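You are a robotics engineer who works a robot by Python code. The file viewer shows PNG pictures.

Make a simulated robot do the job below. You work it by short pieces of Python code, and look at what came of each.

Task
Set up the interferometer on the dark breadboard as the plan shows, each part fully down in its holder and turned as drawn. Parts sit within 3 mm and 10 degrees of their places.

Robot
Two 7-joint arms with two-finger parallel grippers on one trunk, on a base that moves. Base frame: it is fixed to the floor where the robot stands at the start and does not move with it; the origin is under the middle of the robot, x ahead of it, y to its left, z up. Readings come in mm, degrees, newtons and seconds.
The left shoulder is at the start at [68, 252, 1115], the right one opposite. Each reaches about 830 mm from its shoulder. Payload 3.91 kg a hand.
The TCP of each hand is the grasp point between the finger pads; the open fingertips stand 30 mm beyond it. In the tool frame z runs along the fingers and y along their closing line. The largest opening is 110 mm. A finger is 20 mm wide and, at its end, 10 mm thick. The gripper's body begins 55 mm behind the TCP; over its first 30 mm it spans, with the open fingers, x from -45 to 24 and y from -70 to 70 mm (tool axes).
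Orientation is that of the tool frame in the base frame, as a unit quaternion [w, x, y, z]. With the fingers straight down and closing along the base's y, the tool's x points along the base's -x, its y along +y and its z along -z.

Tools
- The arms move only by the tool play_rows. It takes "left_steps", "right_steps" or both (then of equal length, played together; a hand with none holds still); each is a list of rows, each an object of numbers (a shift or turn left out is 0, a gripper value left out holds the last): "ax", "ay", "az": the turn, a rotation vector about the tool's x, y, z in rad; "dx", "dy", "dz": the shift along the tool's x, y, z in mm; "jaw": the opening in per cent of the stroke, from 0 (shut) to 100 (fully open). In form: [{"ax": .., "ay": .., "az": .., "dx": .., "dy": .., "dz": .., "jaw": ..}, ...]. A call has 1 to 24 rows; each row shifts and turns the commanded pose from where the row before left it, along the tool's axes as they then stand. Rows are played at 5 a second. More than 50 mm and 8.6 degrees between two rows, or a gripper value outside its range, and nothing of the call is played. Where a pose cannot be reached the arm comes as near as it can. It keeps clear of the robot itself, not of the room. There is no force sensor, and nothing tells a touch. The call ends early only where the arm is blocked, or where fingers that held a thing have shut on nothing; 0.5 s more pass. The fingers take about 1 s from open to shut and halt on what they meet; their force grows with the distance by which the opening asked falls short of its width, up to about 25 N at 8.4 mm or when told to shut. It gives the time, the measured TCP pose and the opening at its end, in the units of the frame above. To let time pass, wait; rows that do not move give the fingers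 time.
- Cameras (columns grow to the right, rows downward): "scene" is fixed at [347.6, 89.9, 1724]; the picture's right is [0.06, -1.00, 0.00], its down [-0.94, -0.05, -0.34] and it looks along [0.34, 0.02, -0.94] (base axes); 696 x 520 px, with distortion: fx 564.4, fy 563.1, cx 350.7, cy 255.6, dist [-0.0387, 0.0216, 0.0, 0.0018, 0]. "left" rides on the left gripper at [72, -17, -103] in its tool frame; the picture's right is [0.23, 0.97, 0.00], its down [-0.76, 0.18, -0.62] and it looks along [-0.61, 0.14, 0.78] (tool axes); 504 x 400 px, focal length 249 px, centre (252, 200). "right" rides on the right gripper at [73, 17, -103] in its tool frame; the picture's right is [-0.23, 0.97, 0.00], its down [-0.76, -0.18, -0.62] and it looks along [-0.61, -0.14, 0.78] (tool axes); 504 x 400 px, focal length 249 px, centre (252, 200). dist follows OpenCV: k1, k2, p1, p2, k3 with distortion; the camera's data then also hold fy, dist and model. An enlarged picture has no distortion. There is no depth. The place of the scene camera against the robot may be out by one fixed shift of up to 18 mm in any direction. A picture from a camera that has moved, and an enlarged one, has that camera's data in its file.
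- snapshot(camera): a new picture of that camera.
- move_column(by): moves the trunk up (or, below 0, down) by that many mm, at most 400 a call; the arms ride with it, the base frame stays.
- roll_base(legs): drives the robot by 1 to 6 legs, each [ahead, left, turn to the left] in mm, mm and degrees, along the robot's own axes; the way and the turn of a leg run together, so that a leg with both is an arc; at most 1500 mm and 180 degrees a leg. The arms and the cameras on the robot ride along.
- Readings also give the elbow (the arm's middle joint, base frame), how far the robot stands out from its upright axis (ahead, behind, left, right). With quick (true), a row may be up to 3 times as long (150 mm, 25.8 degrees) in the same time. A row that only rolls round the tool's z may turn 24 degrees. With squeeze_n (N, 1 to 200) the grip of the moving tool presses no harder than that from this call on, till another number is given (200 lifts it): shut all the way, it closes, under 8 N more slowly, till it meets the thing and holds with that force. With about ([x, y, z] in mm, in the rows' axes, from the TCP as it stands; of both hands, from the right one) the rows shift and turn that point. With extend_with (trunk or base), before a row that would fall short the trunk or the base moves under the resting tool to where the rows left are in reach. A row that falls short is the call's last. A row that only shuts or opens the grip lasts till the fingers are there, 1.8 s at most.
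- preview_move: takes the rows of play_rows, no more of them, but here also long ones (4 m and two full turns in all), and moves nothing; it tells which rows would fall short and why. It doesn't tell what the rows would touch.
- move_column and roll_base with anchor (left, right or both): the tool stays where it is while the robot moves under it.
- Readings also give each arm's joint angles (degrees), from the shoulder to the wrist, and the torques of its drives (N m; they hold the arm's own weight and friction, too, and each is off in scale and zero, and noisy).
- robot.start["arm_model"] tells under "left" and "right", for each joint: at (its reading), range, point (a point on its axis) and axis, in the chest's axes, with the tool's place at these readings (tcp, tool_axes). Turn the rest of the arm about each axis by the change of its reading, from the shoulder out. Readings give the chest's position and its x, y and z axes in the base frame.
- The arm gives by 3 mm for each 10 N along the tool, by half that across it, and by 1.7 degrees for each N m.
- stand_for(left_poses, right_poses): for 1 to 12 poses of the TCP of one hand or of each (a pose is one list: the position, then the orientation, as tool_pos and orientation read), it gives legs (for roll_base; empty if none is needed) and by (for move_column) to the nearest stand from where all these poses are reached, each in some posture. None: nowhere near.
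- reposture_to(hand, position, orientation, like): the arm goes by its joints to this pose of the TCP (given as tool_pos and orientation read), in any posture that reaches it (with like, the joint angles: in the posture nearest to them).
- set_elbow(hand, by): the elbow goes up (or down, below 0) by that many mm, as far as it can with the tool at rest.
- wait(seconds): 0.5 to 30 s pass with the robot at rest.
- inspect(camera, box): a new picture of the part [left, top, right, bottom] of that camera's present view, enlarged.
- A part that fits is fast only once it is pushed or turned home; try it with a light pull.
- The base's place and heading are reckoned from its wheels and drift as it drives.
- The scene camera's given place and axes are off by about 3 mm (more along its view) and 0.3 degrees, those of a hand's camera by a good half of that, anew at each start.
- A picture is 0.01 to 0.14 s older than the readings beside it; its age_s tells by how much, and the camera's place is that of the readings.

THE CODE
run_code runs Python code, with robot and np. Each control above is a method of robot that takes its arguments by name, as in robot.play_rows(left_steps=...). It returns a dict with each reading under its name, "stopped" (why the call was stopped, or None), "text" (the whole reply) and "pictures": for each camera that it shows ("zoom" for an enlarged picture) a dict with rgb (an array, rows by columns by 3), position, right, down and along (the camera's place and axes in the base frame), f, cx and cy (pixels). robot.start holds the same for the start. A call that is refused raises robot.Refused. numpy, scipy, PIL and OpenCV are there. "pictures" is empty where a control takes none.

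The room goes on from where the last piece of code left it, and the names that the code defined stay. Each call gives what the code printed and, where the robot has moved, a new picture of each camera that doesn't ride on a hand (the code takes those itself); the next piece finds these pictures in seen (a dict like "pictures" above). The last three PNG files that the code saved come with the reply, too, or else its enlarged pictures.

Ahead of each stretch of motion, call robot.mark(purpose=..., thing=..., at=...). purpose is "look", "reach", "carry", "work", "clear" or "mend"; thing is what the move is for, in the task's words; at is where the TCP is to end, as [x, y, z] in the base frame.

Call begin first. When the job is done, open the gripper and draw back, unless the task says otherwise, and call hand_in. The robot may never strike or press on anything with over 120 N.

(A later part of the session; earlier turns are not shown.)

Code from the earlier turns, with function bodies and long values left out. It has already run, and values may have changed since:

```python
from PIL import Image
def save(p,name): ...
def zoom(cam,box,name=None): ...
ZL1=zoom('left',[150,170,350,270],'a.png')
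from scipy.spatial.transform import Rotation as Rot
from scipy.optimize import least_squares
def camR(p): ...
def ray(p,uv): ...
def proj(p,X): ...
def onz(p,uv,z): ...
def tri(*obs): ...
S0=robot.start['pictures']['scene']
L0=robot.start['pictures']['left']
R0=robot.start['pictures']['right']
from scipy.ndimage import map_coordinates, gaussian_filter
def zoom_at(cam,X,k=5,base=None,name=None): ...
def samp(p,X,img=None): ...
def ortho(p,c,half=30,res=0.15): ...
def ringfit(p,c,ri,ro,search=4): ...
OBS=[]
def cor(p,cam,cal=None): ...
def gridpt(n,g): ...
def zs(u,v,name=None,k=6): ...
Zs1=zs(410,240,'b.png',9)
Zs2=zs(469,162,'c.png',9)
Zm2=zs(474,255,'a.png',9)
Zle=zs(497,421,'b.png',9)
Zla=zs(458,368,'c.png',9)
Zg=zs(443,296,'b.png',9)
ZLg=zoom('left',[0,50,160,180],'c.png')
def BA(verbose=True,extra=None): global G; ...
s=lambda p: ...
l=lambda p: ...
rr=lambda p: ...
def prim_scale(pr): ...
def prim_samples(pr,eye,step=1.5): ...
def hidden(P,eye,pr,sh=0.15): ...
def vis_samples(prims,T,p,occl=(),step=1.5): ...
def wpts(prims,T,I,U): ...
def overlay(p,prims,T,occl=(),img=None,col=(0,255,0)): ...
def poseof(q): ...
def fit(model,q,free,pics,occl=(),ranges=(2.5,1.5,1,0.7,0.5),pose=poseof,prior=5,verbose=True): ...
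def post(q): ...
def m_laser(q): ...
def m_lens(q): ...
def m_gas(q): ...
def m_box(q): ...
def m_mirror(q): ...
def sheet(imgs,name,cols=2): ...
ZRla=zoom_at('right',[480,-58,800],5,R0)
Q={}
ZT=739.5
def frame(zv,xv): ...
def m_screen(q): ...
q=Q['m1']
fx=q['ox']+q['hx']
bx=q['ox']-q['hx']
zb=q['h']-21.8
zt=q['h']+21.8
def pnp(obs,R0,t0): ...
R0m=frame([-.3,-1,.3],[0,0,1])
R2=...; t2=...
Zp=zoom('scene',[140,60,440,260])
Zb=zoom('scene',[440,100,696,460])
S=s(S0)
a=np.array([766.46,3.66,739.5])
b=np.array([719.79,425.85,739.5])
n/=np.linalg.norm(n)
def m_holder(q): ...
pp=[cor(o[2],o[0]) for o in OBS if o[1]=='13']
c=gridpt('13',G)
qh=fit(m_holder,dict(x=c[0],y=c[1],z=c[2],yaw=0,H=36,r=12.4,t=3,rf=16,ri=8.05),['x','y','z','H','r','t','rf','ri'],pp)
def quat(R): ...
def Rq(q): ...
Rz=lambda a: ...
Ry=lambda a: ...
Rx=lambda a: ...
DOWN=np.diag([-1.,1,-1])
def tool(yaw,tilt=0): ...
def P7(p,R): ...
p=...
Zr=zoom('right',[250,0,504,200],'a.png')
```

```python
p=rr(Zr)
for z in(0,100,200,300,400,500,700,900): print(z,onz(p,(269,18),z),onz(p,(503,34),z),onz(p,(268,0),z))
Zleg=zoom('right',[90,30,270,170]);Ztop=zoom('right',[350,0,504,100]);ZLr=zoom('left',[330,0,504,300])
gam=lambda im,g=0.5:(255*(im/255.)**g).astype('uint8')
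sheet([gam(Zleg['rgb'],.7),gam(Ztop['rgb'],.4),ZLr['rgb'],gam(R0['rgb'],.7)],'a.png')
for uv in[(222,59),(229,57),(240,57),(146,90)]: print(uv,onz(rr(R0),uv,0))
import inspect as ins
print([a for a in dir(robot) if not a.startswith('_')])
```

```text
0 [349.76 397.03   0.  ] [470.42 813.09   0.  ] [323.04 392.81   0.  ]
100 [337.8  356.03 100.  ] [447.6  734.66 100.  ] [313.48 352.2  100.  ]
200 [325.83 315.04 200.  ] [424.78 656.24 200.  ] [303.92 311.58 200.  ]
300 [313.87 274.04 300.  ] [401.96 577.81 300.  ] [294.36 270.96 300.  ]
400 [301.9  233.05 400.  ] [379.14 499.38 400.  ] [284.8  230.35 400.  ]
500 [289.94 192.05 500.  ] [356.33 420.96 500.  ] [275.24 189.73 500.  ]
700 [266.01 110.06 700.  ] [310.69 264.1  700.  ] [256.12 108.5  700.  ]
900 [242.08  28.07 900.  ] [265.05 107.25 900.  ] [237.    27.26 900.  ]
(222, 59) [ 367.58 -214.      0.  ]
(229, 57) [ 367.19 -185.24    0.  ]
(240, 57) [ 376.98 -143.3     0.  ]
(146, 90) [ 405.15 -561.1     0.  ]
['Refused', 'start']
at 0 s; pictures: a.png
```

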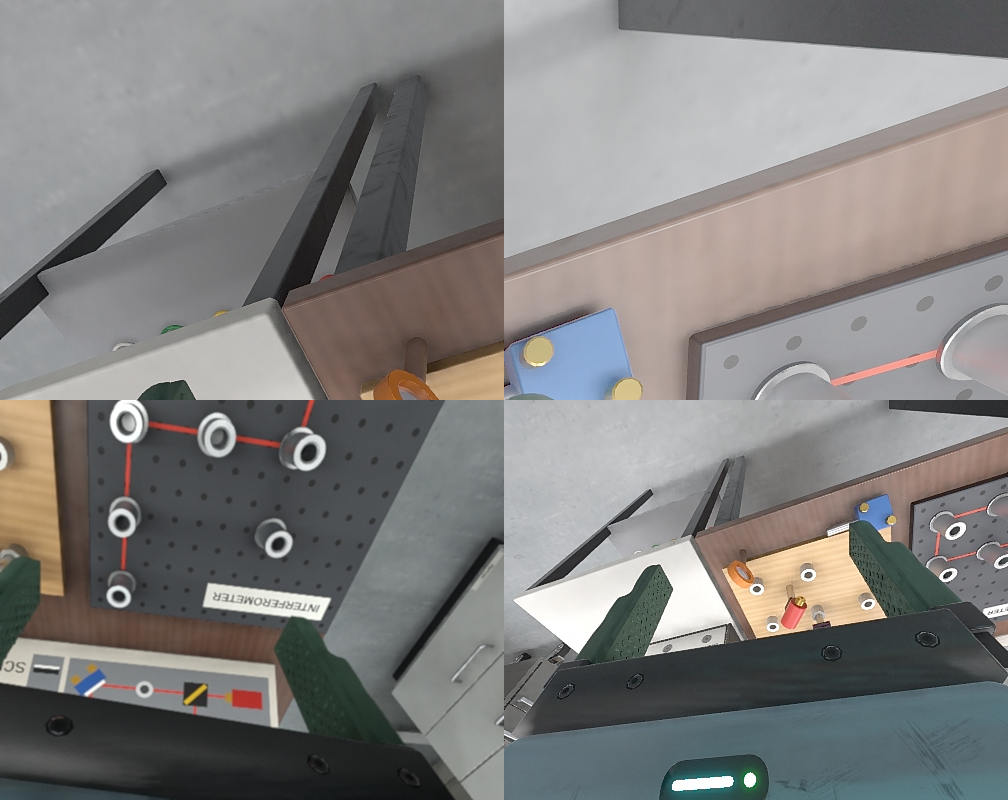

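```python
from scipy.spatial.transform import Slerp
AM=robot.start['arm_model'];ST=dict(robot.start)
def upd(r):
    for k,v in r.items():
        if k not in('pictures',): ST[k]=v
def meas(h): return np.array(ST[h+'_tool_pos'],float),Rq(ST[h+'_orientation'])
CMD={h:meas(h) for h in('left','right')}
def chest(): return np.array(ST['chest axes'],float).T,np.array(ST['chest position'],float)
def fk(h,qd,ch=None):
    m=AM[h];R,t=chest() if ch is None else ch;pts=[];axs=[]
    for i in range(7):
        p=np.array(m['point'][i]);a=np.array(m['axis'][i]);a=a/np.linalg.norm(a);pts.append(R@p+t);axs.append(R@a)
        Ri=Rot.from_rotvec(a*np.radians(qd[i]-m['at'][i])).as_matrix();t=t+R@(p-Ri@p);R=R@Ri
    return R@np.array(m['tcp'])+t,R@np.array(m['tool_axes']).T,np.array(pts),np.array(axs)
def ik(h,p,R,q0,ch=None,n=60,mid=0.0):
    q=np.array(q0,float);rg=np.array(AM[h]['range'])
    for it in range(n):
        P,Rr,pts,ax=fk(h,q,ch);e=np.r_[(p-P)/200,Rot.from_matrix(R@Rr.T).as_rotvec()]
        if np.linalg.norm(e)<1e-3 and(mid==0 or it>n-15): break
        J=np.r_[np.cross(ax,P-pts).T/200,ax.T];w=np.ones(7)
        for _ in range(3):
            Jw=J*w;Ji=Jw.T@np.linalg.inv(Jw@Jw.T+1e-3*np.eye(6));d=Ji@e
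            if mid and it<n-15: d+=w*((np.eye(7)-Ji@Jw)@(-mid*((q-rg.mean(1))/(rg[:,1]-rg[:,0])*2)**3))
            d=np.degrees(d);bad=((q<=rg[:,0])&(d<0))|((q>=rg[:,1])&(d>0))
            if not bad.any(): break
            w[bad]=0
        q=np.clip(q+d*min(1,15/max(abs(d).max(),1e-9)),rg[:,0],rg[:,1])
    return q,np.linalg.norm(e[:3])*200,np.degrees(np.linalg.norm(e[3:])),pts
def path(p0,R0,wps,v=42,w=7.6,blend=35,acc=14,v0=0,vend=3):
    # wps: list of (p,R); corners rounded, speed eased
    P=[np.array(p0,float)]+[np.array(a[0],float) for a in wps];Rs=[R0]+[a[1] for a in wps]
    L=[max(np.linalg.norm(P[i+1]-P[i]),np.degrees(Rot.from_matrix(Rs[i].T@Rs[i+1]).magnitude())*v/w,1e-3) for i in range(len(P)-1)]
    c=np.r_[0,np.cumsum(L)];sl=Slerp(c,Rot.from_matrix(Rs));P=np.array(P)
    lin=lambda u:np.array([np.interp(u,c,P[:,k]) for k in range(3)])
    def at(u):
        for i in range(1,len(c)-1):
            b=min(blend,L[i-1]/2,L[i]/2)
            if abs(u-c[i])<b:
                t=(u-c[i]+b)/(2*b);a1=c[i]-b+b*t;a2=c[i]+b*t
                return (1-t)*lin(a1)+t*lin(a2),Slerp([0,1],sl([a1,a2]))(t).as_matrix()
        return lin(u),sl(min(u,c[-1])).as_matrix()
    u=np.linspace(0,c[-1],2001);um=(u[1:]+u[:-1])/2
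    sp=np.minimum(v,np.minimum(np.sqrt(v0**2+2*acc*um),np.sqrt(vend**2+2*acc*0.7*(c[-1]-um))));T=np.r_[0,np.cumsum(np.diff(u)/sp)]
    n=max(1,int(np.ceil(T[-1])));return [at(x) for x in np.interp(np.arange(1,n+1)/n*T[-1],T,u)]
def torows(p,R,poses):
    rows=[]
    for p2,R2 in poses:
        d=R.T@(p2-p);a=Rot.from_matrix(R.T@R2).as_rotvec();rows.append(dict(zip(['dx','dy','dz','ax','ay','az'],map(float,[*d,*a]))));p,R=p2,R2
    return rows
def sim(h,poses,q=None,ch=None,every=4,mid=0):
    q=np.array(ST[h+'_joint angles'] if q is None else q,float)
    for i,(p,R) in enumerate(poses):
        q,e,ea,pts=ik(h,p,R,q,ch,mid=mid)
        if (every and i%every==every-1) or i==len(poses)-1 or e>1: print(i,p.round(),q.round(),'err %.1f %.1f'%(e,ea),'elbow',pts[3].round(),'wrist',pts[5].round())
    return q
def prev(h,wps):
    r=robot.preview_move(**{h+'_steps':torows(*CMD[h],[(np.array(p,float),R) for p,R in wps])});print(r['text']);return r
print(fk('left',ST['left_joint angles'])[:2])
park=[([270,-400,1020],tool(70))]
sim('right',path(*CMD['right'],park));r=prev('right',park);print(r.keys())
w=[([482,-59,900],tool(-30)),([482,-59,831],tool(-30)),([482,-59,925],tool(-30)),([420,200,925],tool(40)),([391,398,925],tool(95.7)),([391,398,835],tool(95.7))]
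sim('left',path(*CMD['left'],w));r=prev('left',w)
for w in([([602,-37,900],tool(-56.5)),([602,-37,831],tool(-56.5))],[([631,80,900],tool(5.7)),([631,80,831],tool(5.7))],[([704.6,18,817],tool(-50,30))]):
    sim('left',path(*CMD['left'],w),every=0);r=prev('left',w)
```

```text
(array([ 539.76,  227.82, 1008.28]), array([[-1., -0.,  0.],
       [-0.,  1.,  0.],
       [-0.,  0., -1.]]))
3 [ 284. -160. 1013.] [ 107.   37.  -56.  144.  108. -113.   90.] err 3.1 0.8 elbow [ 346. -432. 1075.] wrist [ 289. -158. 1204.]
4 [ 282. -194. 1014.] [ 111.   47.  -58.  144.  111. -110.   74.] err 9.8 2.4 elbow [ 314. -477. 1096.] wrist [ 298. -190. 1208.]
5 [ 280. -228. 1015.] [ 117.   58.  -65.  144.  113. -105.   57.] err 14.0 3.5 elbow [ 268. -519. 1123.] wrist [ 304. -225. 1210.]
6 [ 278. -262. 1016.] [ 125.   68.  -73.  144.  114. -102.   39.] err 15.5 3.8 elbow [ 216. -550. 1141.] wrist [ 305. -263. 1212.]
7 [ 276. -296. 1017.] [ 132.   77.  -80.  144.  114. -101.   22.] err 14.0 3.4 elbow [ 166. -570. 1143.] wrist [ 300. -301. 1212.]
8 [ 274. -329. 1018.] [ 136.   86.  -83.  144.  113. -103.    7.] err 9.6 2.4 elbow [ 120. -581. 1135.] wrist [ 290. -335. 1211.]
9 [ 272. -358. 1019.] [ 137.   92.  -85.  144.  111. -105.   -6.] err 4.0 1.0 elbow [  84. -586. 1124.] wrist [ 279. -362. 1210.]
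11 [ 270. -394. 1020.] [ 138.   98.  -84.  142.  108. -107.  -22.] err 0.0 0.0 elbow [  49. -586. 1112.] wrist [ 270. -394. 1210.]
12 [ 270. -400. 1020.] [ 138.   99.  -84.  142.  108. -107.  -25.] err 0.1 0.0 elbow [  44. -585. 1110.] wrist [ 270. -400. 1210.]
right hand would fall short: row 1 (row 1: joint 4 at its end (1 is at the shoulder); short by 254.0 mm and 55.0 degrees; another posture of the arm reaches the last pose; with extend_with the robot looks for a place from which the rows are in reach)
dict_keys(['stopped', 'text', 'right hand would fall short', 'pictures'])
3 [520. 131. 972.] [ 104.   27.  -62.   97.   79. -112.   55.] err 0.0 0.0 elbow [ 371.  378. 1051.] wrist [ 520.  131. 1162.]
7 [490. -20. 915.] [ 102.    7.  -71.   88.   72. -106.   50.] err 0.0 0.0 elbow [ 391.  263. 1029.] wrist [ 490.  -20. 1105.]
11 [482. -59. 884.] [ 100.    1.  -74.   83.   70. -102.   47.] err 0.0 0.0 elbow [ 387.  229. 1018.] wrist [ 482.  -59. 1074.]
15 [462.  23. 925.] [  99.   14.  -67.  100.   74. -110.   72.] err 0.0 0.0 elbow [ 383.  305. 1016.] wrist [ 462.   23. 1115.]
19 [436. 133. 925.] [  93.   31.  -60.  117.   76. -114.   99.] err 0.0 0.0 elbow [342. 403. 999.] wrist [ 436.  133. 1115.]
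23 [414. 242. 925.] [  86.   50.  -51.  126.   80. -112.  118.] err 0.0 0.0 elbow [ 272.  493. 1005.] wrist [ 414.  242. 1115.]
27 [398. 347. 925.] [  78.   70.  -43.  126.   84. -104.  131.] err 0.0 0.0 elbow [ 184.  557. 1043.] wrist [ 398.  347. 1115.]
31 [391. 398. 860.] [ 66.  79. -45. 123.  79. -89. 136.] err 0.0 0.0 elbow [ 138.  574. 1059.] wrist [ 391.  398. 1050.]
33 [391. 398. 835.] [ 64.  78. -47. 122.  76. -86. 136.] err 0.1 0.0 elbow [ 138.  573. 1052.] wrist [ 391.  398. 1025.]
every row is in reach
12 [602. -37. 831.] [103.  -7. -76.  45.  68. -90.  -6.] err 0.1 0.0 elbow [ 384.  181. 1034.] wrist [ 602.  -37. 1021.]
every row is in reach
9 [631.  80. 831.] [100.   8. -70.  55.  65. -93.  49.] err 0.1 0.0 elbow [ 387.  269. 1018.] wrist [ 631.   80. 1021.]
every row is in reach
11 [705.  18. 817.] [ 96.   5. -65.  46.  66. -61. -16.] err 0.0 0.0 elbow [381. 253. 999.] wrist [644.  91. 982.]
every row is in reach
at 0 s; pictures: scene
```

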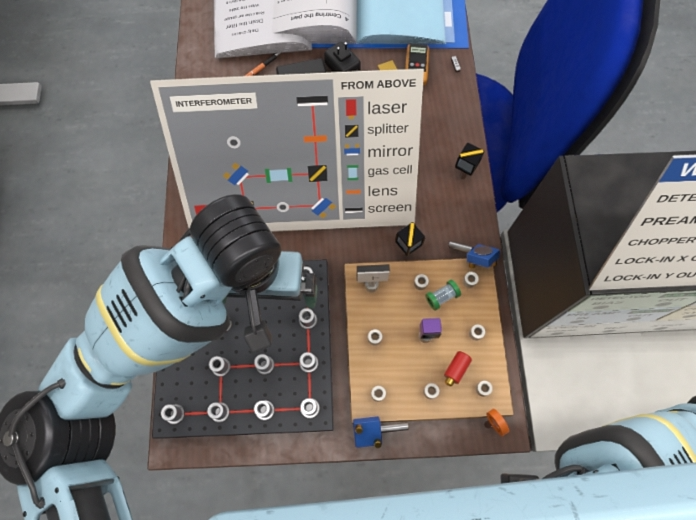

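```python
JAW={'left':110.,'right':110.}
def status(h):
    p,R=meas(h);print(h,'pos',p,'dev',p-CMD[h][0],'rot dev',np.degrees(Rot.from_matrix(R@CMD[h][1].T).as_rotvec()),'w',ST[h+'_gripper_width'],'q',np.round(ST[h+'_joint angles']),'elbow',ST[h+'_elbow'])
def play(poses,jaw={},dry=False,**kw):
    n=max(len(v) for v in poses.values());rows={}
    for h,ps in poses.items():
        ps=poses[h]=list(ps)+[ps[-1]]*(n-len(ps));rows[h]=torows(*CMD[h],ps)
        if h in jaw:
            w,f0,f1=jaw[h] if isinstance(jaw[h],tuple) else (jaw[h],0,0)
            i0=int(f0*n);i1=max(i0,int(f1*n)-1);i1=min(i1,i0+max(0,int(abs(w-JAW[h])/8)-1))
            for i in range(i0,n): rows[h][i]['jaw']=float((JAW[h]+(w-JAW[h])*min(1,(i-i0+1)/(i1-i0+1)))/1.1)
            if not dry: JAW[h]=w
    if dry: print(n,'rows',robot.preview_move(**{h+'_steps':(rows[h] if n<=24 else torows(*CMD[h],poses[h][::-1][::2][::-1])) for h in rows})['text']);return
    for a in range(0,n,24):
        r=robot.play_rows(**{h+'_steps':rows[h][a:a+24] for h in rows},**kw);upd(r)
        for h in rows: CMD[h]=poses[h][min(a+24,n)-1]
        if r['stopped']: print('STOPPED',r['text']);raise RuntimeError(r['stopped'])
    print('t',ST['t'],n,'rows; chest',ST['chest position'],ST['robot x, y, heading'])
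    for h in rows: status(h)
    return r
def go(h,wps,jaw=None,dry=False,sq=None,**kw):
    return play({h:path(*CMD[h],wps,**kw)},{} if jaw is None else {h:jaw},dry,**({} if sq is None else {'squeeze_n':sq}))
def grip(h,w,**kw): return play({h:[CMD[h]]},{h:w},**kw)
def mark(purpose,thing,at): robot.mark(purpose=purpose,thing=thing,at=[round(float(a),1) for a in at])
q=Q['laser'];g=np.array([q['x'],q['y'],831.]);Rg=tool(q['yaw']-180)
PL=path(*CMD['left'],[(g+[0,0,110],Rg),(g+[0,0,60],Rg)])
PR=path(*CMD['right'],[([365,-240,1005],tool(25)),([310,-430,1000],tool(65))],blend=90)
sim('right',PR)
play({'left':PL,'right':PR},{'left':(56,.3,.9)},dry=True)
```

```text
3 [ 333. -171. 1007.] [ 104.   40.  -55.  138.  101. -115.   81.] err 0.0 0.0 elbow [ 333. -449. 1063.] wrist [ 333. -171. 1197.]
7 [ 342. -318. 1003.] [  92.   71.  -43.  137.  100. -111.   22.] err 0.0 0.0 elbow [ 190. -561. 1079.] wrist [ 342. -318. 1193.]
11 [ 312. -423. 1000.] [ 84. 100. -43. 134. 103. -95. -27.] err 0.0 0.0 elbow [  51. -583. 1154.] wrist [ 312. -423. 1190.]
12 [ 310. -430. 1000.] [ 84. 101. -43. 133. 103. -95. -30.] err 0.1 0.0 elbow [  43. -582. 1159.] wrist [ 310. -430. 1190.]
13 rows every row is in reach
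at 0 s; pictures: scene
```

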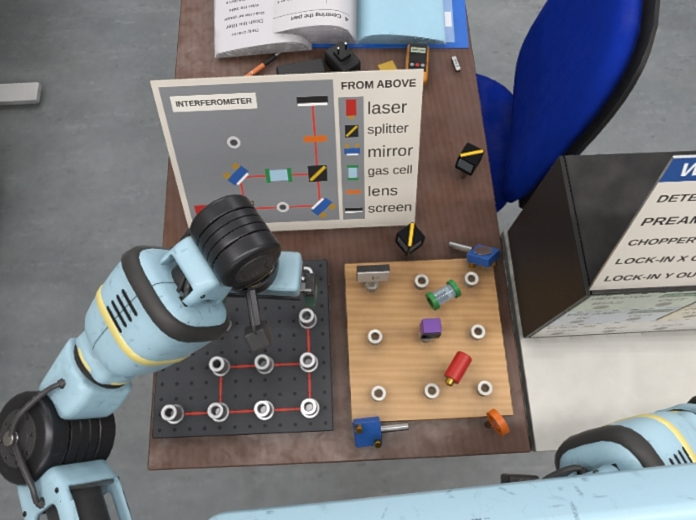

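```python
mark('reach','laser',g)
play({'left':PL,'right':PR},{'left':(52,.3,.9)})
def snap(c): return robot.snapshot(camera=c)['pictures'][c]
def big(p,k=2): return np.array(Image.fromarray(p['rgb'] if isinstance(p,dict) else p).resize((504*k,400*k),Image.LANCZOS))
L1=snap('left');R1p=snap('right')
sheet([big(L1)],'a.png');sheet([big(R1p)],'b.png')
```

```text
t 3.1 13 rows; chest [50.3, 0.1, 1124.4] [0.1, -1.1, 0.0]
left pos [481.7 -61.5 893.7] dev [ 0.07 -2.29  2.7 ] rot dev [-0.33  0.09 -0.14] w 51.7 q [111.   3. -86.  83.  82. -92.  50.] elbow [398.2, 235.6, 1073.0]
right pos [ 310.3 -428.5  998.8] dev [ 0.3  1.5 -1.2] rot dev [ 0.04  0.16 -0.  ] w 110.0 q [ 111.   98.  -67.  133.  101. -100.  -28.] elbow [51.0, -586.3, 1130.1]
at 3 s; pictures: scene, a.png, b.png
```

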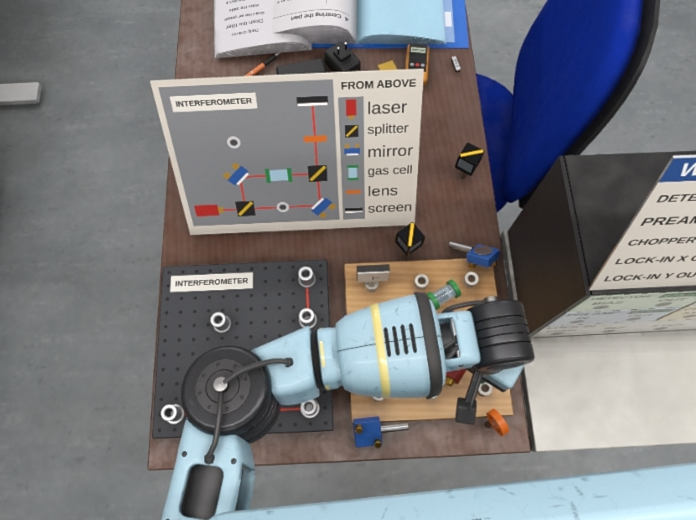

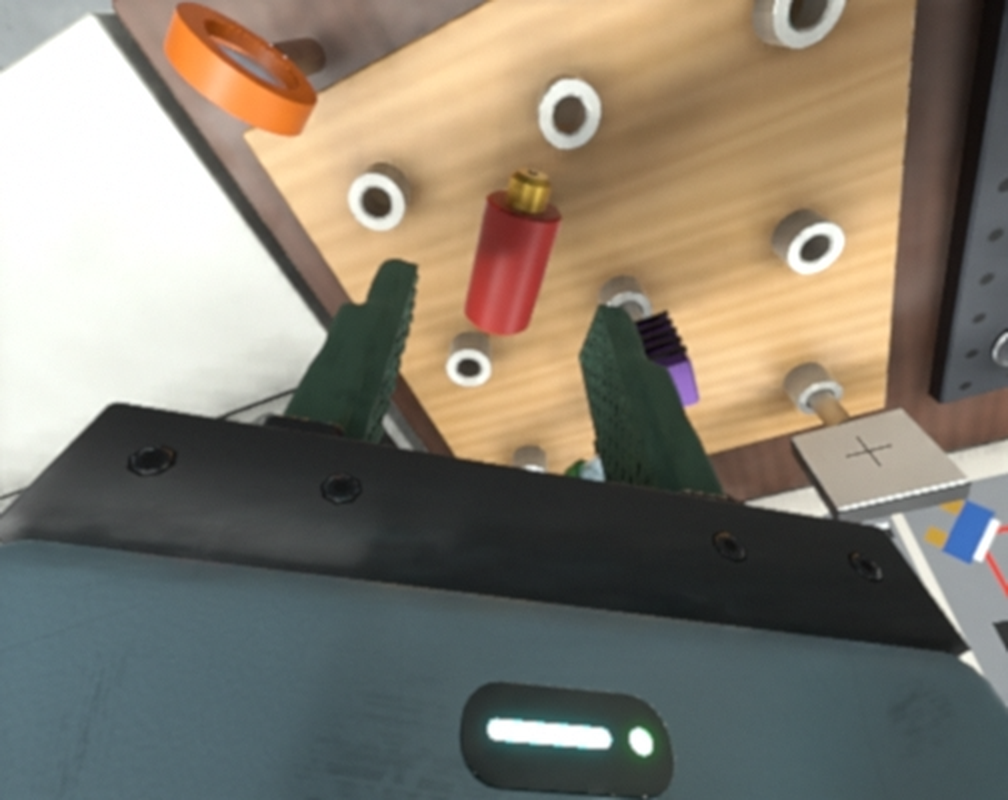

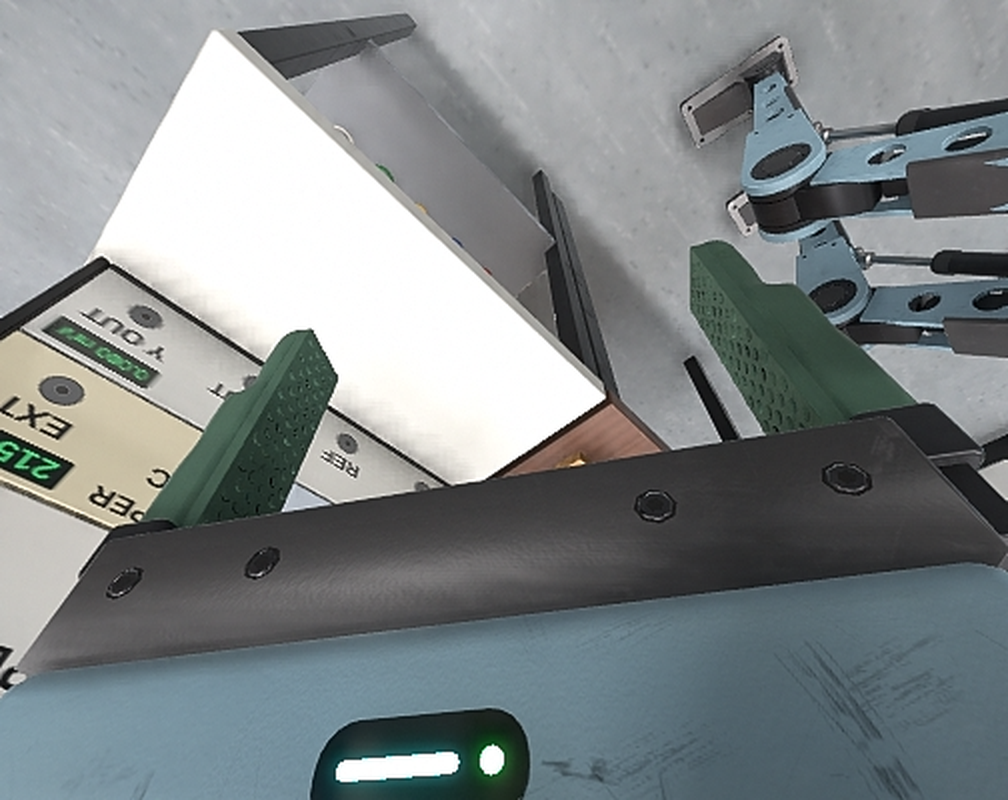

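```python
r=robot.snapshot(camera='left');print(r['text'],r.keys());print(L1['position'],r['pictures']['left']['position'])
def cam_in_tool(p,pose): return pose[1].T@(np.array(p['position'])-pose[0]),camR(p)@pose[1]
CT={'left':cam_in_tool(L0,(np.array(robot.start['left_tool_pos']),Rq(robot.start['left_orientation']))),'right':cam_in_tool(R0,(np.array(robot.start['right_tool_pos']),Rq(robot.start['right_orientation'])))}
print(CT);print(cam_in_tool(L1,meas('left')),cam_in_tool(R1p,meas('right')))
def tcp_of(p,h):
    R=camR(p).T@CT[h][1];return np.array(p['position'])-R@CT[h][0],R
print(tcp_of(L1,'left'),CMD['left'])
def addrings(cam,base,names,k=5):
    for n in names:
        X=gridpt(n,G);p=zoom_at(cam,X,k,cor(base,cam));pc=cor(p,cam)
        ri,ro=(6.72,11.95) if n[0]=='t' else (8.02,12.33)
        c,ri,ro,e,N=ringfit(pc,X,ri,ro,5)
        print(cam,n,c-X,round(ri,2),round(ro,2),round(e,3),N)
        if N>100: OBS.append((cam,n,p,proj(pc,c)[0],c,ri,ro))
addrings('left',L1,['t01','t02','t12','t10'])
addrings('scene',S0,['33','21'],6)
Zplan=zoom('scene',[140,60,440,260],'a.png')
```

```text
taken dict_keys(['stopped', 'text', 'taken', 'pictures'])
[411.9 -38.8 996.2] [411.9 -38.8 996.2]
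{'left': (array([  71.1,  -17.5, -102.5]), array([[ 0.23,  0.97, -0.  ],
       [-0.76,  0.18, -0.62],
       [-0.61,  0.14,  0.78]])), 'right': (array([  72.19,   16.8 , -101.59]), array([[-0.23,  0.97, -0.  ],
       [-0.76, -0.18, -0.62],
       [-0.61, -0.14,  0.78]]))}
(array([  71.6 ,  -16.  , -102.52]), array([[ 0.23,  0.97,  0.  ],
       [-0.76,  0.18, -0.62],
       [-0.6 ,  0.14,  0.78]])) (array([  73.08,   16.54, -102.01]), array([[-0.23,  0.97,  0.  ],
       [-0.76, -0.18, -0.62],
       [-0.61, -0.14,  0.78]]))
(array([481.62, -59.74, 893.4 ]), array([[-0.87,  0.5 , -0.01],
       [ 0.5 ,  0.87, -0.  ],
       [ 0.  , -0.01, -1.  ]])) (array([481.63, -59.21, 891.  ]), array([[-0.87,  0.5 ,  0.  ],
       [ 0.5 ,  0.87,  0.  ],
       [ 0.  ,  0.  , -1.  ]]))
left t01 [-0.25  0.44  0.  ] 6.72 12.01 0.051 144
left t02 [-0.23  0.21  0.  ] 6.7 12.03 0.117 144
left t12 [0.02 0.18 0.  ] 6.7 12.02 0.133 144
left t10 [-0.44  0.29  0.  ] 6.66 11.99 0.059 144
scene 33 [-0.03  0.    0.  ] 8.02 12.33 0.045 144
scene 21 [0.04 0.04 0.  ] 8.02 12.32 0.048 144
at 3 s; pictures: a.png
```

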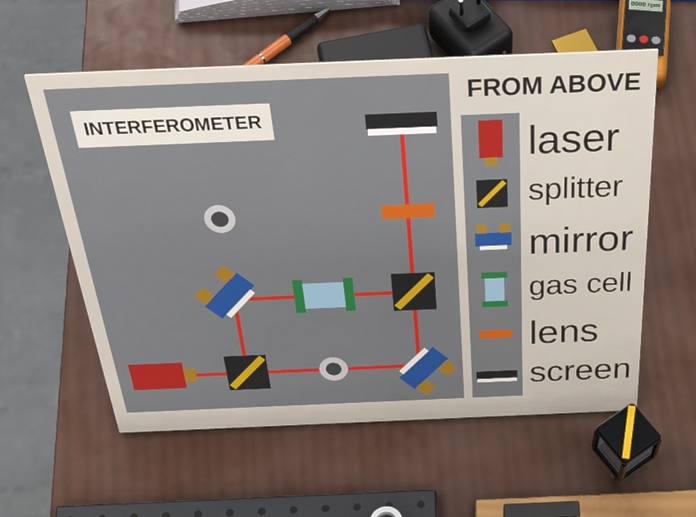

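```python
CT['left']=(np.array([71.6,-16.8,-102.6]),CT['left'][1]);CT['right']=(np.array([72.7,16.7,-102.5]),CT['right'][1])
print(np.degrees(Rot.from_matrix(CT['left'][1].T@cam_in_tool(L1,meas('left'))[1]).as_rotvec()))
BA()
Zf=zoom('left',[160,70,340,212])
p=l(Zf);T=tcp_of(Zf,'left')
ql=fit(m_laser,Q['laser'],['x','y','yaw'],[p]);print(Q['laser']['x'],Q['laser']['y'])
im=overlay(p,m_laser(ql),poseof(ql))
def fingers(w): return [('b',(0,sg*(w/2+5),0),(10,5,30)) for sg in(-1,1)]
im=overlay(p,fingers(52),(T[1],T[0]),img=im,col=(255,255,0))
sheet([big(im)],'a.png')
print('laser in tool',T[1].T@(np.array([ql['x'],ql['y'],821.3])-T[0]))
p=rr(R1p)
print('feet',onz(p,(340,52),20),onz(p,(350,73),20),onz(p,(390,19),20),onz(p,(364,102),20),onz(p,(370,117),20),'table leg',onz(p,(345,179),0))
for uv in[(372,95),(400,85),(455,85),(503,75)]:
    o,d=ray(p,uv);print(uv,[ (o+d*(y-o[1])/d[1]).round() for y in(-150,-110)])
```

```text
[-0.08 -0.23  0.09]
[391.95 397.98 789.65   0.1   75.   442.88  61.85 772.61   0.1   94.96  87.98] [5.67 5.69] {'scene': array([-10.74,   4.34,   1.38,  -0.02,  -0.06,   0.18]), 'left': array([-0.2 ,  0.64, -0.24,  0.01,  0.04, -0.04]), 'right': array([ 0.49, -0.25,  0.86,  0.01, -0.02,  0.03])} 
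sd [0.57 0.66 1.25 0.   0.02 0.51 0.72 1.31 0.   0.08 0.09 1.52 1.52 1.19 0.08 0.08 0.08 0.75 0.87 1.11 0.11 0.08 0.07 0.85 0.93 1.06 0.1  0.11 0.08] 
rms 0.389906924903055
{'x': 482.19, 'y': -58.64, 'yaw': 149.93} med 0.104 190
481.6313791131909 -59.20831823446941
laser in tool [ 0.38  2.45 71.99]
feet [  94.9  -167.78   20.  ] [ 96.02 -77.31  20.  ] [ -87.8  -151.76   20.  ] [97.12 63.27 20.  ] [102.01 140.67  20.  ] table leg [330.81 390.23   0.  ]
(372, 95) [array([ 138., -150.,  430.]), array([ 123., -110.,  351.])]
(400, 85) [array([  84., -150.,  468.]), array([  63., -110.,  393.])]
(455, 85) [array([  36., -150.,  590.]), array([   9., -110.,  530.])]
(503, 75) [array([  -9., -150.,  640.]), array([ -41., -110.,  585.])]
at 3 s; pictures: a.png
```

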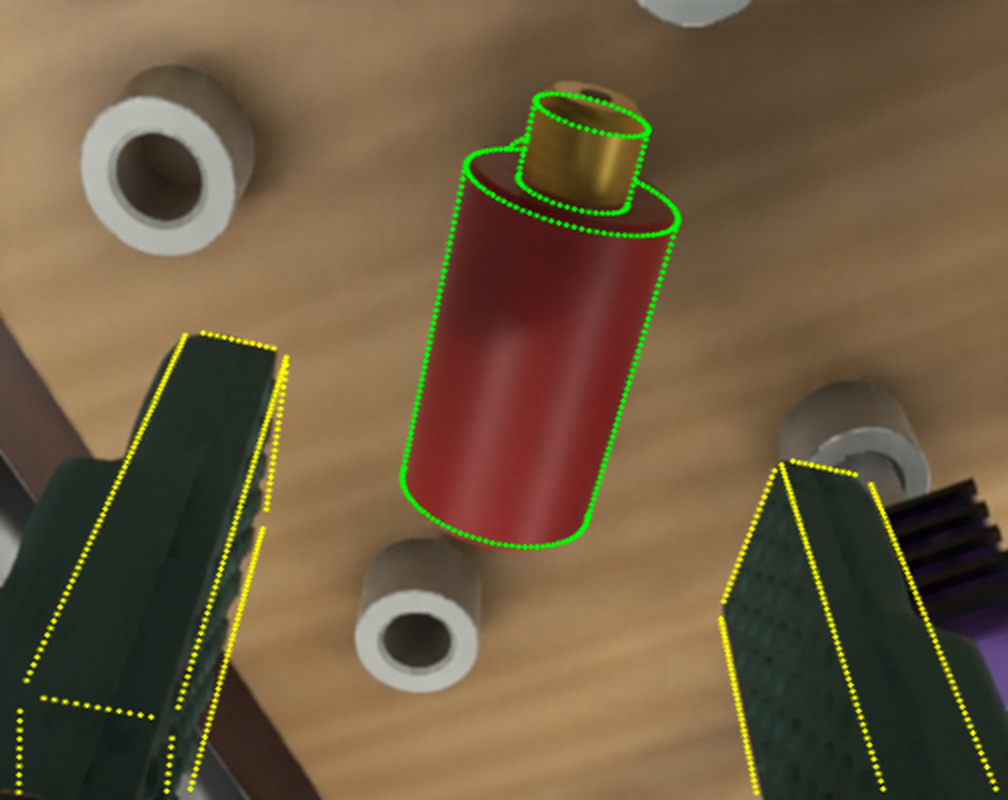

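```python
CT['left']=(np.array([71.6,-16.5,-102.6]),CT['left'][1])
Q['laser']=fit(m_laser,Q['laser'],['x','y','z','yaw','ox','h','r','hl','nl','nr'],[s(Zla),rr(ZRla),l(Zf)])
q=Q['laser'];g=np.array([q['x'],q['y'],831.])
go('left',[(g+[0,1.0,-1],Rg)],v=25,acc=10)
cc={'left':l,'right':rr,'scene':s}
def held(h,name,model,free=('x','y','yaw'),q=None,box=None,out='a.png',ranges=(3,2,1,0.7,0.5),extra=[]):
    Z=zoom(h,box or [150,60,354,222]);p=cc[h](Z);T=tcp_of(Z,h);w=ST[h+'_gripper_width']
    oc=[((T[1],T[0]),('b',(0,sg*(w/2+9),-12),(11.5,10,43))) for sg in(-1,1)]+[((T[1],T[0]),('b',(-10,0,-70),(35,70,16)))]
    p['occl']=oc
    qq=fit(model,Q[name] if q is None else q,list(free),[p]+extra,ranges=ranges)
    im=overlay(p,model(qq),poseof(qq),oc);im=overlay(p,fingers(w),(T[1],T[0]),img=im,col=(255,255,0))
    sheet([big(im)],out);R,t=poseof(qq)
    print('tcp',T[0],'dev',T[0]-CMD[h][0],'rot dev',np.degrees(Rot.from_matrix(T[1]@CMD[h][1].T).as_rotvec()))
    print('head in tool',T[1].T@(t+R@[0,0,qq['h']]-T[0]),'foot in tool',T[1].T@(t-T[0]))
    return qq,T,Z
qq,T,Z=held('left','laser',m_laser)
```

```text
{'x': 482.11, 'y': -58.91, 'z': 753.91, 'yaw': 150.01, 'ox': -2.57, 'h': 67.04, 'r': 13.42, 'hl': 21.56, 'nl': 9.01, 'nr': 6.95} med 0.068 625
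t 4.7 6 rows; chest [50.3, 0.1, 1124.9] [0.1, -1.1, 0.0]
left pos [482.4 -58.4 830.1] dev [ 0.29 -0.49  0.1 ] rot dev [-0.19  0.17 -0.14] w 51.7 q [106.   2. -91.  81.  78. -87.  49.] elbow [394.0, 238.4, 1043.9]
{'x': 480.83, 'y': -59.33, 'yaw': 151.64} med 0.069 16
tcp [480.73 -59.75 831.03] dev [-1.38 -1.84  1.03] rot dev [-0.21  0.28 -0.07]
head in tool [ 0.1   0.47 10.08] foot in tool [-0.07  0.84 77.12]
at 5 s; pictures: scene, a.png
```

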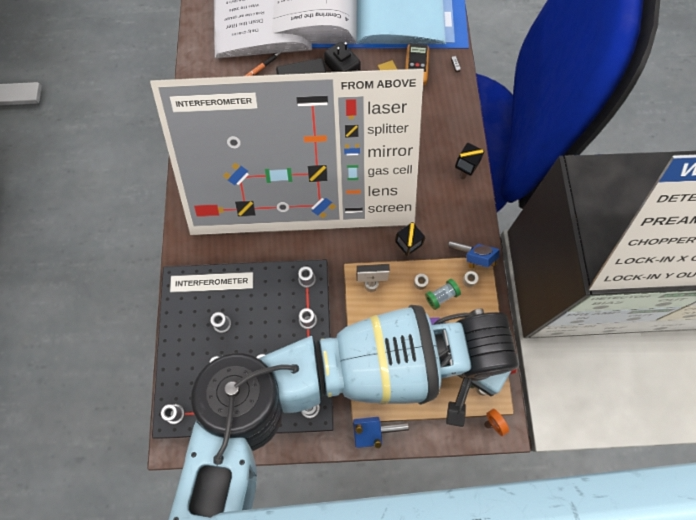

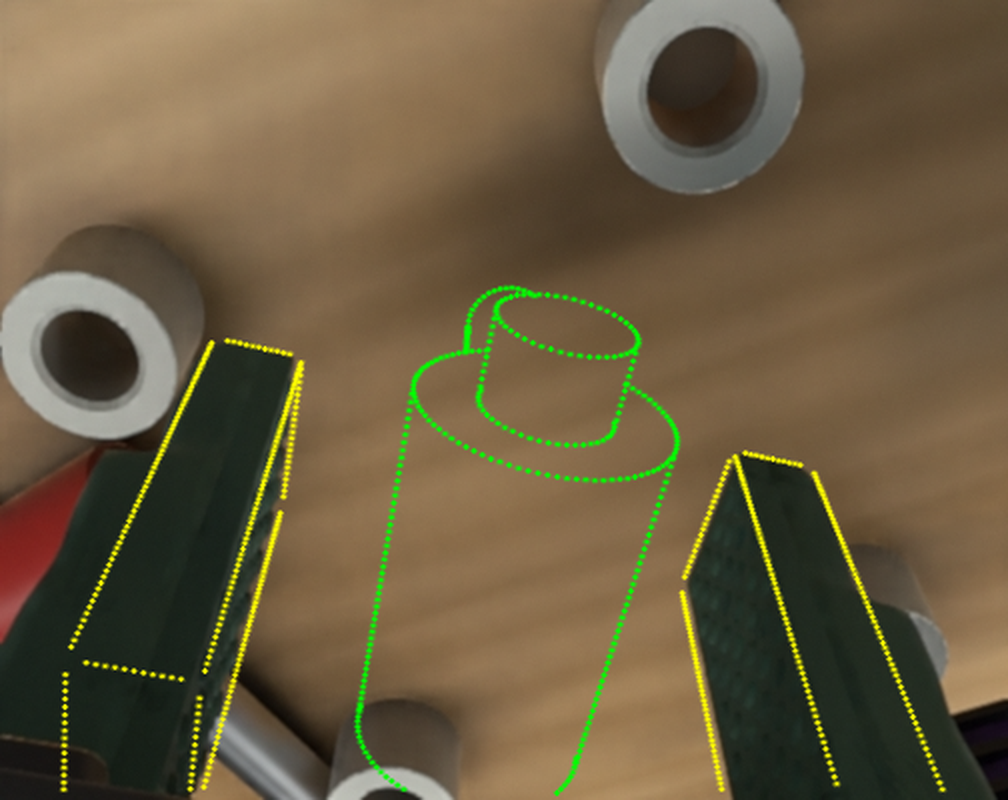

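```python
L2=snap('left');sheet([big(L2)],'a.png')
Z2=zoom('scene',[420,290,560,440],'b.png')
print(ST['text'])
print(torows(g+[0,0,60],Rg,path(g+[0,0,60],Rg,[(g+[0,1.0,-1],Rg)],v=25,acc=10)))
```

```text
t: 4.7
left_tool_pos: [482.4, -58.4, 830.1]
left_orientation: [-0.001, 0.26, 0.966, -0.002]
left_gripper_width: 51.7
left_joint angles: [106.2, 2.5, -90.7, 80.7, 78.2, -86.7, 48.6]
left_joint torques: [19.31, -1.42, 8.89, 1.65, -0.09, 0.14, 0.06]
left_elbow: [394.0, 238.4, 1043.9]
right_tool_pos: [310.4, -428.3, 998.8]
right_orientation: [-0.001, -0.537, 0.844, 0.001]
right_gripper_width: 110.0
right_joint angles: [110.9, 97.8, -67.5, 133.4, 101.1, -100.2, -28.1]
right_joint torques: [4.53, 1.92, 7.51, -1.34, -0.12, -0.03, 0.0]
right_elbow: [53.2, -585.3, 1130.0]
left joints allow a turn about the tool's z of: [220.0, -140.0]
trunk travel left (down, up): [-380.0, 135.0]
robot x, y, heading: [0.1, -1.1, 0.0]
stands out: [532.0, 298.0, 313.0, 655.0]
chest position: [50.3, 0.1, 1124.9]
chest axes: [[0.8782, 0.0, -0.4782], [0.0, 1.0, 0.0], [0.4782, 0.0, 0.8782]]
[{'dx': 0.0303135572480603, 'dy': 0.052537249533452055, 'dz': 3.699977787093985, 'ax': 0.0, 'ay': 0.0, 'az': 1.0359268190212277e-16}, {'dx': 0.08763359506132688, 'dy': 0.1518801641646667, 'dz': 10.696281946614363, 'ax': 0.0, 'ay': 0.0, 'az': 0.0}, {'dx': 0.13950361368269937, 'dy': 0.2417775024848081, 'dz': 17.027373845355328, 'ax': 0.0, 'ay': 0.0, 'az': 0.0}, {'dx': 0.12091214035142143, 'dy': 0.20955611501757615, 'dz': 14.75815688107241, 'ax': 0.0, 'ay': 0.0, 'az': 0.0}, {'dx': 0.08077196362934075, 'dy': 0.13998808433388737, 'dz': 9.858772720170805, 'ax': 0.0, 'ay': 0.0, 'az': 0.0}, {'dx': 0.04063218230020451, 'dy': 0.07042073891645141, 'dz': 4.95943681969311, 'ax': 0.0, 'ay': 0.0, 'az': 0.0}]
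at 5 s; pictures: a.png, b.png
```

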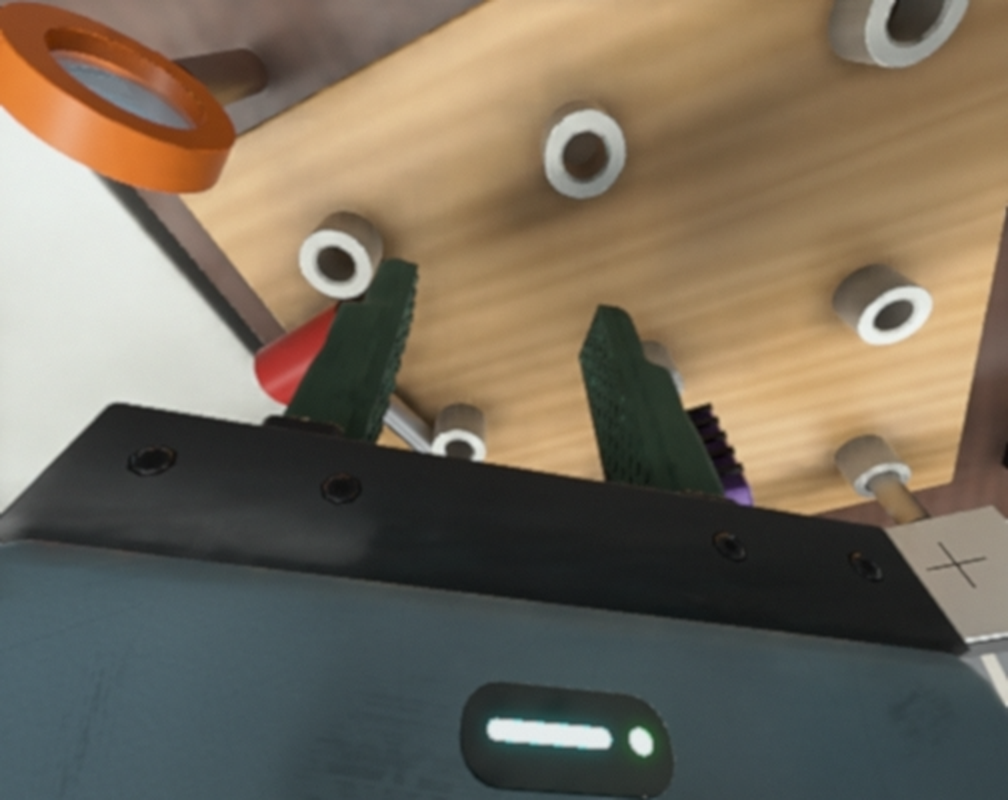

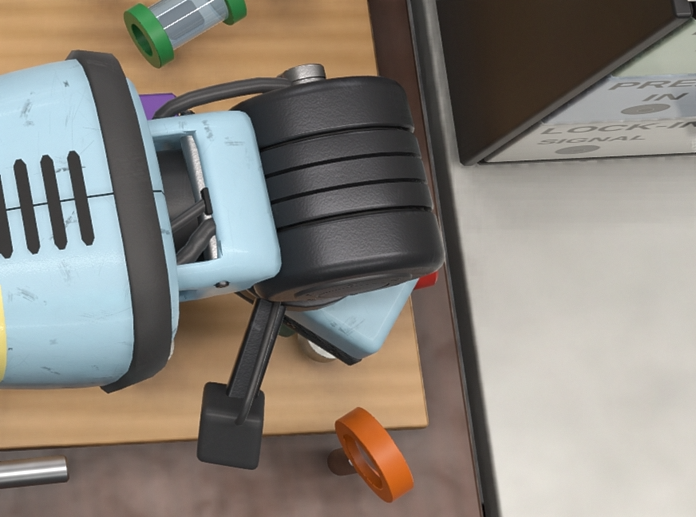

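```python
Z3=zoom('left',[110,110,270,237]);p=l(Z3)
Z4=zoom('left',[270,120,430,247])
Z5=zoom('scene',[340,130,530,320])
Z6=zoom('right',[230,170,350,265])
sheet([Z3['rgb'],Z4['rgb'],Z5['rgb'],Z6['rgb']],'a.png')
print(onz(l(L2),(214,222),760),onz(l(L2),(196,203),763),onz(l(L2),(138,187),767))
print(tcp_of(Z3,'left')[0],tcp_of(L2,'left')[0])
addrings('left',L2,['t01','t02','t10'])
```

```text
[ 558.65 -121.81  760.  ] [ 530.05 -126.87  763.  ] [ 497.94 -163.51  767.  ]
[480.73 -59.75 831.03] [480.73 -59.75 831.03]
left t01 [ 0.18 -0.44  0.  ] 6.73 12.08 0.055 144
left t02 [ 0.52 -0.57  0.  ] 6.71 12.06 0.052 144
left t10 [0.01 0.17 0.  ] 6.67 12.02 0.104 144
at 5 s; pictures: a.png
```

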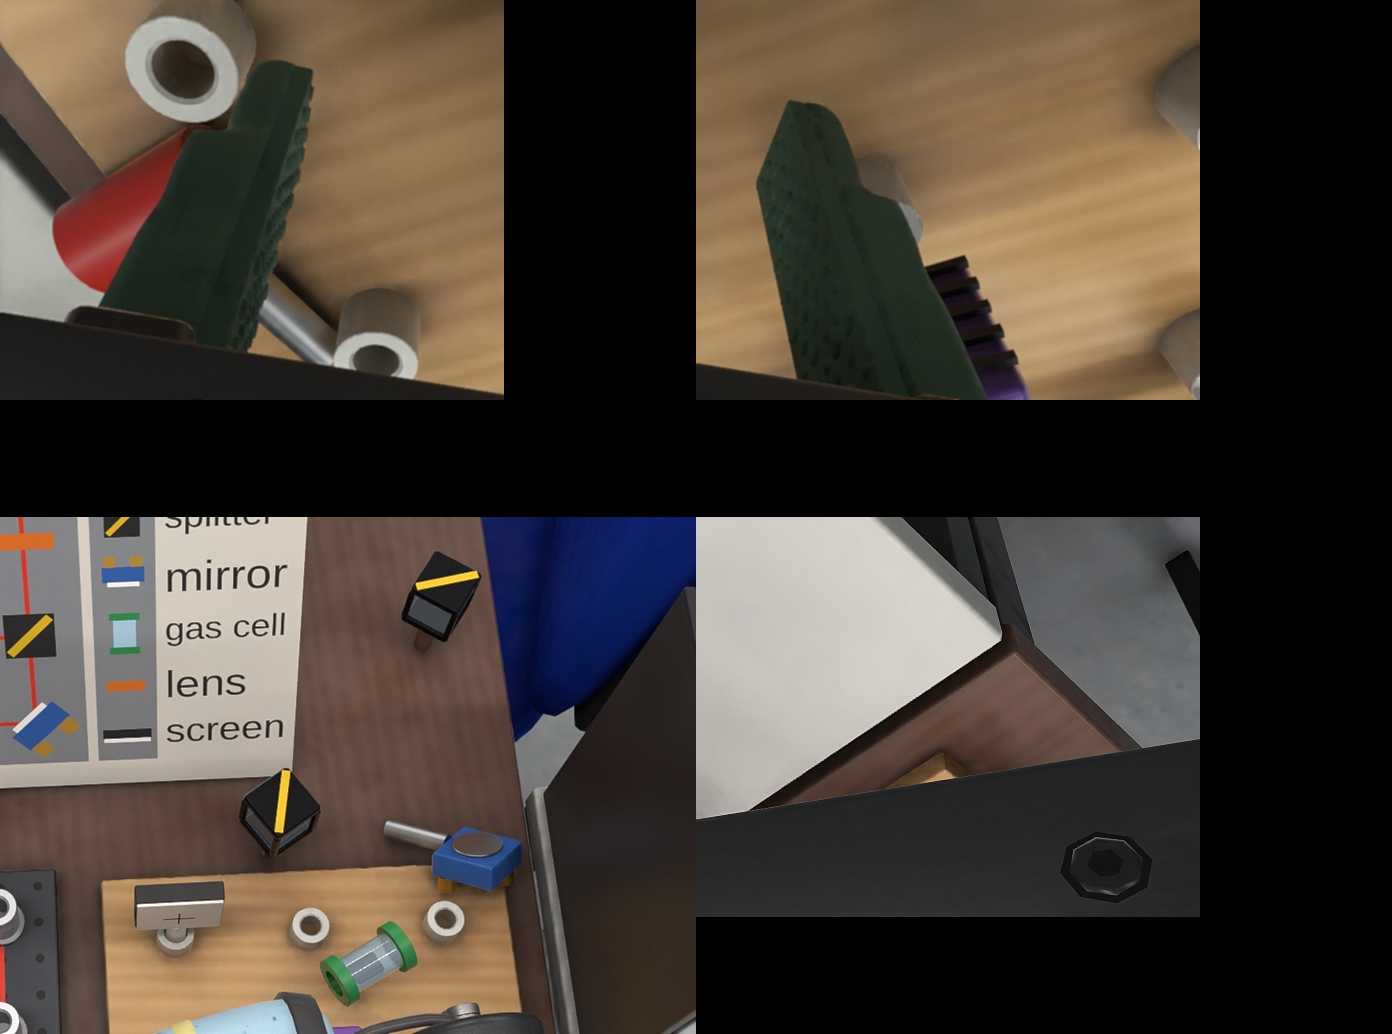

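```python
ims=[]
for nm,Z,uv in(('s1',Zs1,(410,240)),('s2',Zs2,(469,162)),('gas',Zg,(443,296)),('lens',Zle,(497,421)),('m2',Zm2,(474,255))):
    Zn=zs(*uv,None,9);d=np.abs(gaussian_filter(Zn['rgb'].astype(float),(1,1,0))-gaussian_filter(Z['rgb'].astype(float),(1,1,0)));ims.append(np.clip(d*4,0,255).astype('uint8')[::2,::2])
sheet(ims,'b.png',3)
BA()
Z7=zoom('left',[115,125,245,228]);p=l(Z7);T=tcp_of(Z7,'left')
foot=np.array([560,-122,760.]);head=np.array([493,-139,767.]);R0l=frame(head-foot,[-.2,1,0])
oc=[((T[1],T[0]),('b',(0,-32,0),(11,7,31))),((T[1],T[0]),('b',(0,-36,-22),(12,11,33))),((T[1],T[0]),('b',(-10,0,-70),(35,70,16)))]+[((np.eye(3),gridpt(n,G)),('c',(0,0,-9),2,13,10)) for n in('t12','t02')]
p['occl']=oc
ql={**Q['laser'],'R0':R0l,'x':foot[0],'y':foot[1],'z':foot[2],'yaw':0,'pitch':0,'roll':0}
ql=fit(m_laser,ql,['x','y','yaw'],[p],ranges=(6,4,2.5,1.5,1,.7))
sheet([big(overlay(p,m_laser(ql),poseof(ql))),overlay(s(Z2),m_laser(ql),poseof(ql))],'a.png');print(poseof(ql))
```

```text
[391.93 398.09 789.83   0.1   75.   442.76  61.94 772.98   0.1   94.93  87.98] [5.66 5.69] {'scene': array([-11.04,   3.79,   1.24,  -0.06,  -0.04,   0.18]), 'left': array([ 0.11,  0.29, -0.57, -0.07, -0.  , -0.02]), 'right': array([ 0.58, -0.21,  0.62,  0.  , -0.02,  0.02])} 
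sd [0.56 0.65 1.24 0.   0.02 0.5  0.71 1.29 0.   0.08 0.09 1.51 1.51 1.18 0.08 0.08 0.08 0.73 0.83 1.08 0.08 0.07 0.07 0.85 0.92 1.05 0.1  0.11 0.08] 
rms 0.48954105446259416
{'x': 558.16, 'y': -121.99, 'yaw': 0.32} med 0.044 44
(array([[-0.25, -0.1 , -0.96],
       [ 0.97, -0.02, -0.25],
       [ 0.01, -0.99,  0.1 ]]), array([ 558.16, -121.99,  760.  ]))
at 5 s; pictures: b.png
```

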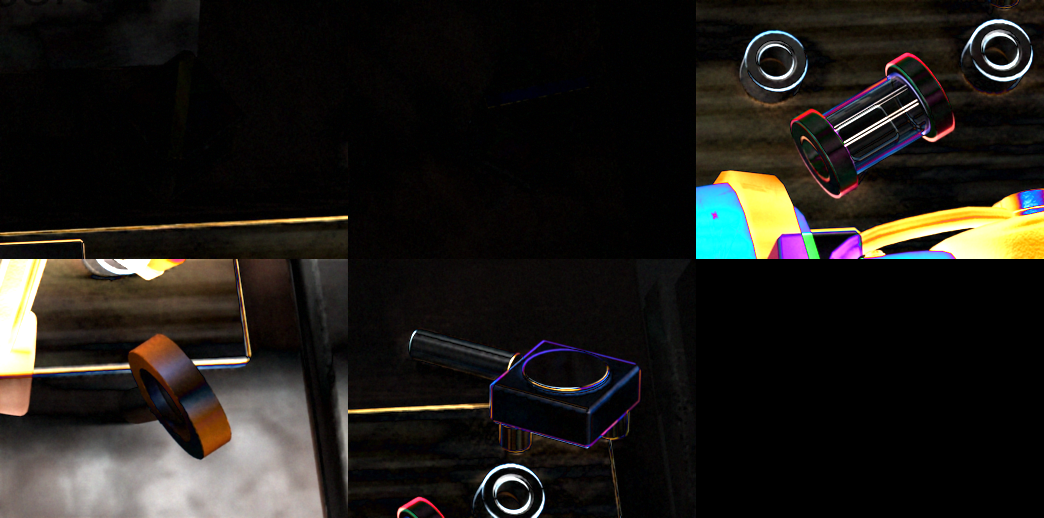

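```python
OBS=[o for o in OBS if not(o[0]=='left' and np.allclose(o[2]['position'],L2['position']))];BA(False)
for cam,base,names in(('scene',S0,['t21','t22']),('left',L2,['t01','t02','t10','t00'])):
    for n in names:
        X=gridpt(n,G);p=cor(zoom_at(cam,X,5,cor(base,cam)),cam);print(cam,n,ringfit(p,X,6.7,12)[0]-X)
Zpu=zoom('left',[280,150,420,261]);
pu=dict(x=gridpt('t11',G)[0],y=gridpt('t11',G)[1],z=753.5,yaw=5.7,pl=50,pr=6.35,ox=0,h=68,hx=14,hy=16,hz=16)
sheet([overlay(l(Zpu),m_box(pu),poseof(pu)),overlay(l(L1),m_box(pu),poseof(pu)),overlay(l(Z7),m_laser(ql),poseof(ql)),overlay(s(Z2),m_laser(ql),poseof(ql))],'c.png')
```

```text
scene t21 [0.96 0.3  0.  ]
scene t22 [1.37 0.34 0.  ]
left t01 [ 0.18 -0.43  0.  ]
left t02 [ 0.52 -0.57  0.  ]
left t10 [0.   0.17 0.  ]
left t00 [-0.1  -0.08  0.  ]
at 5 s; pictures: c.png
```

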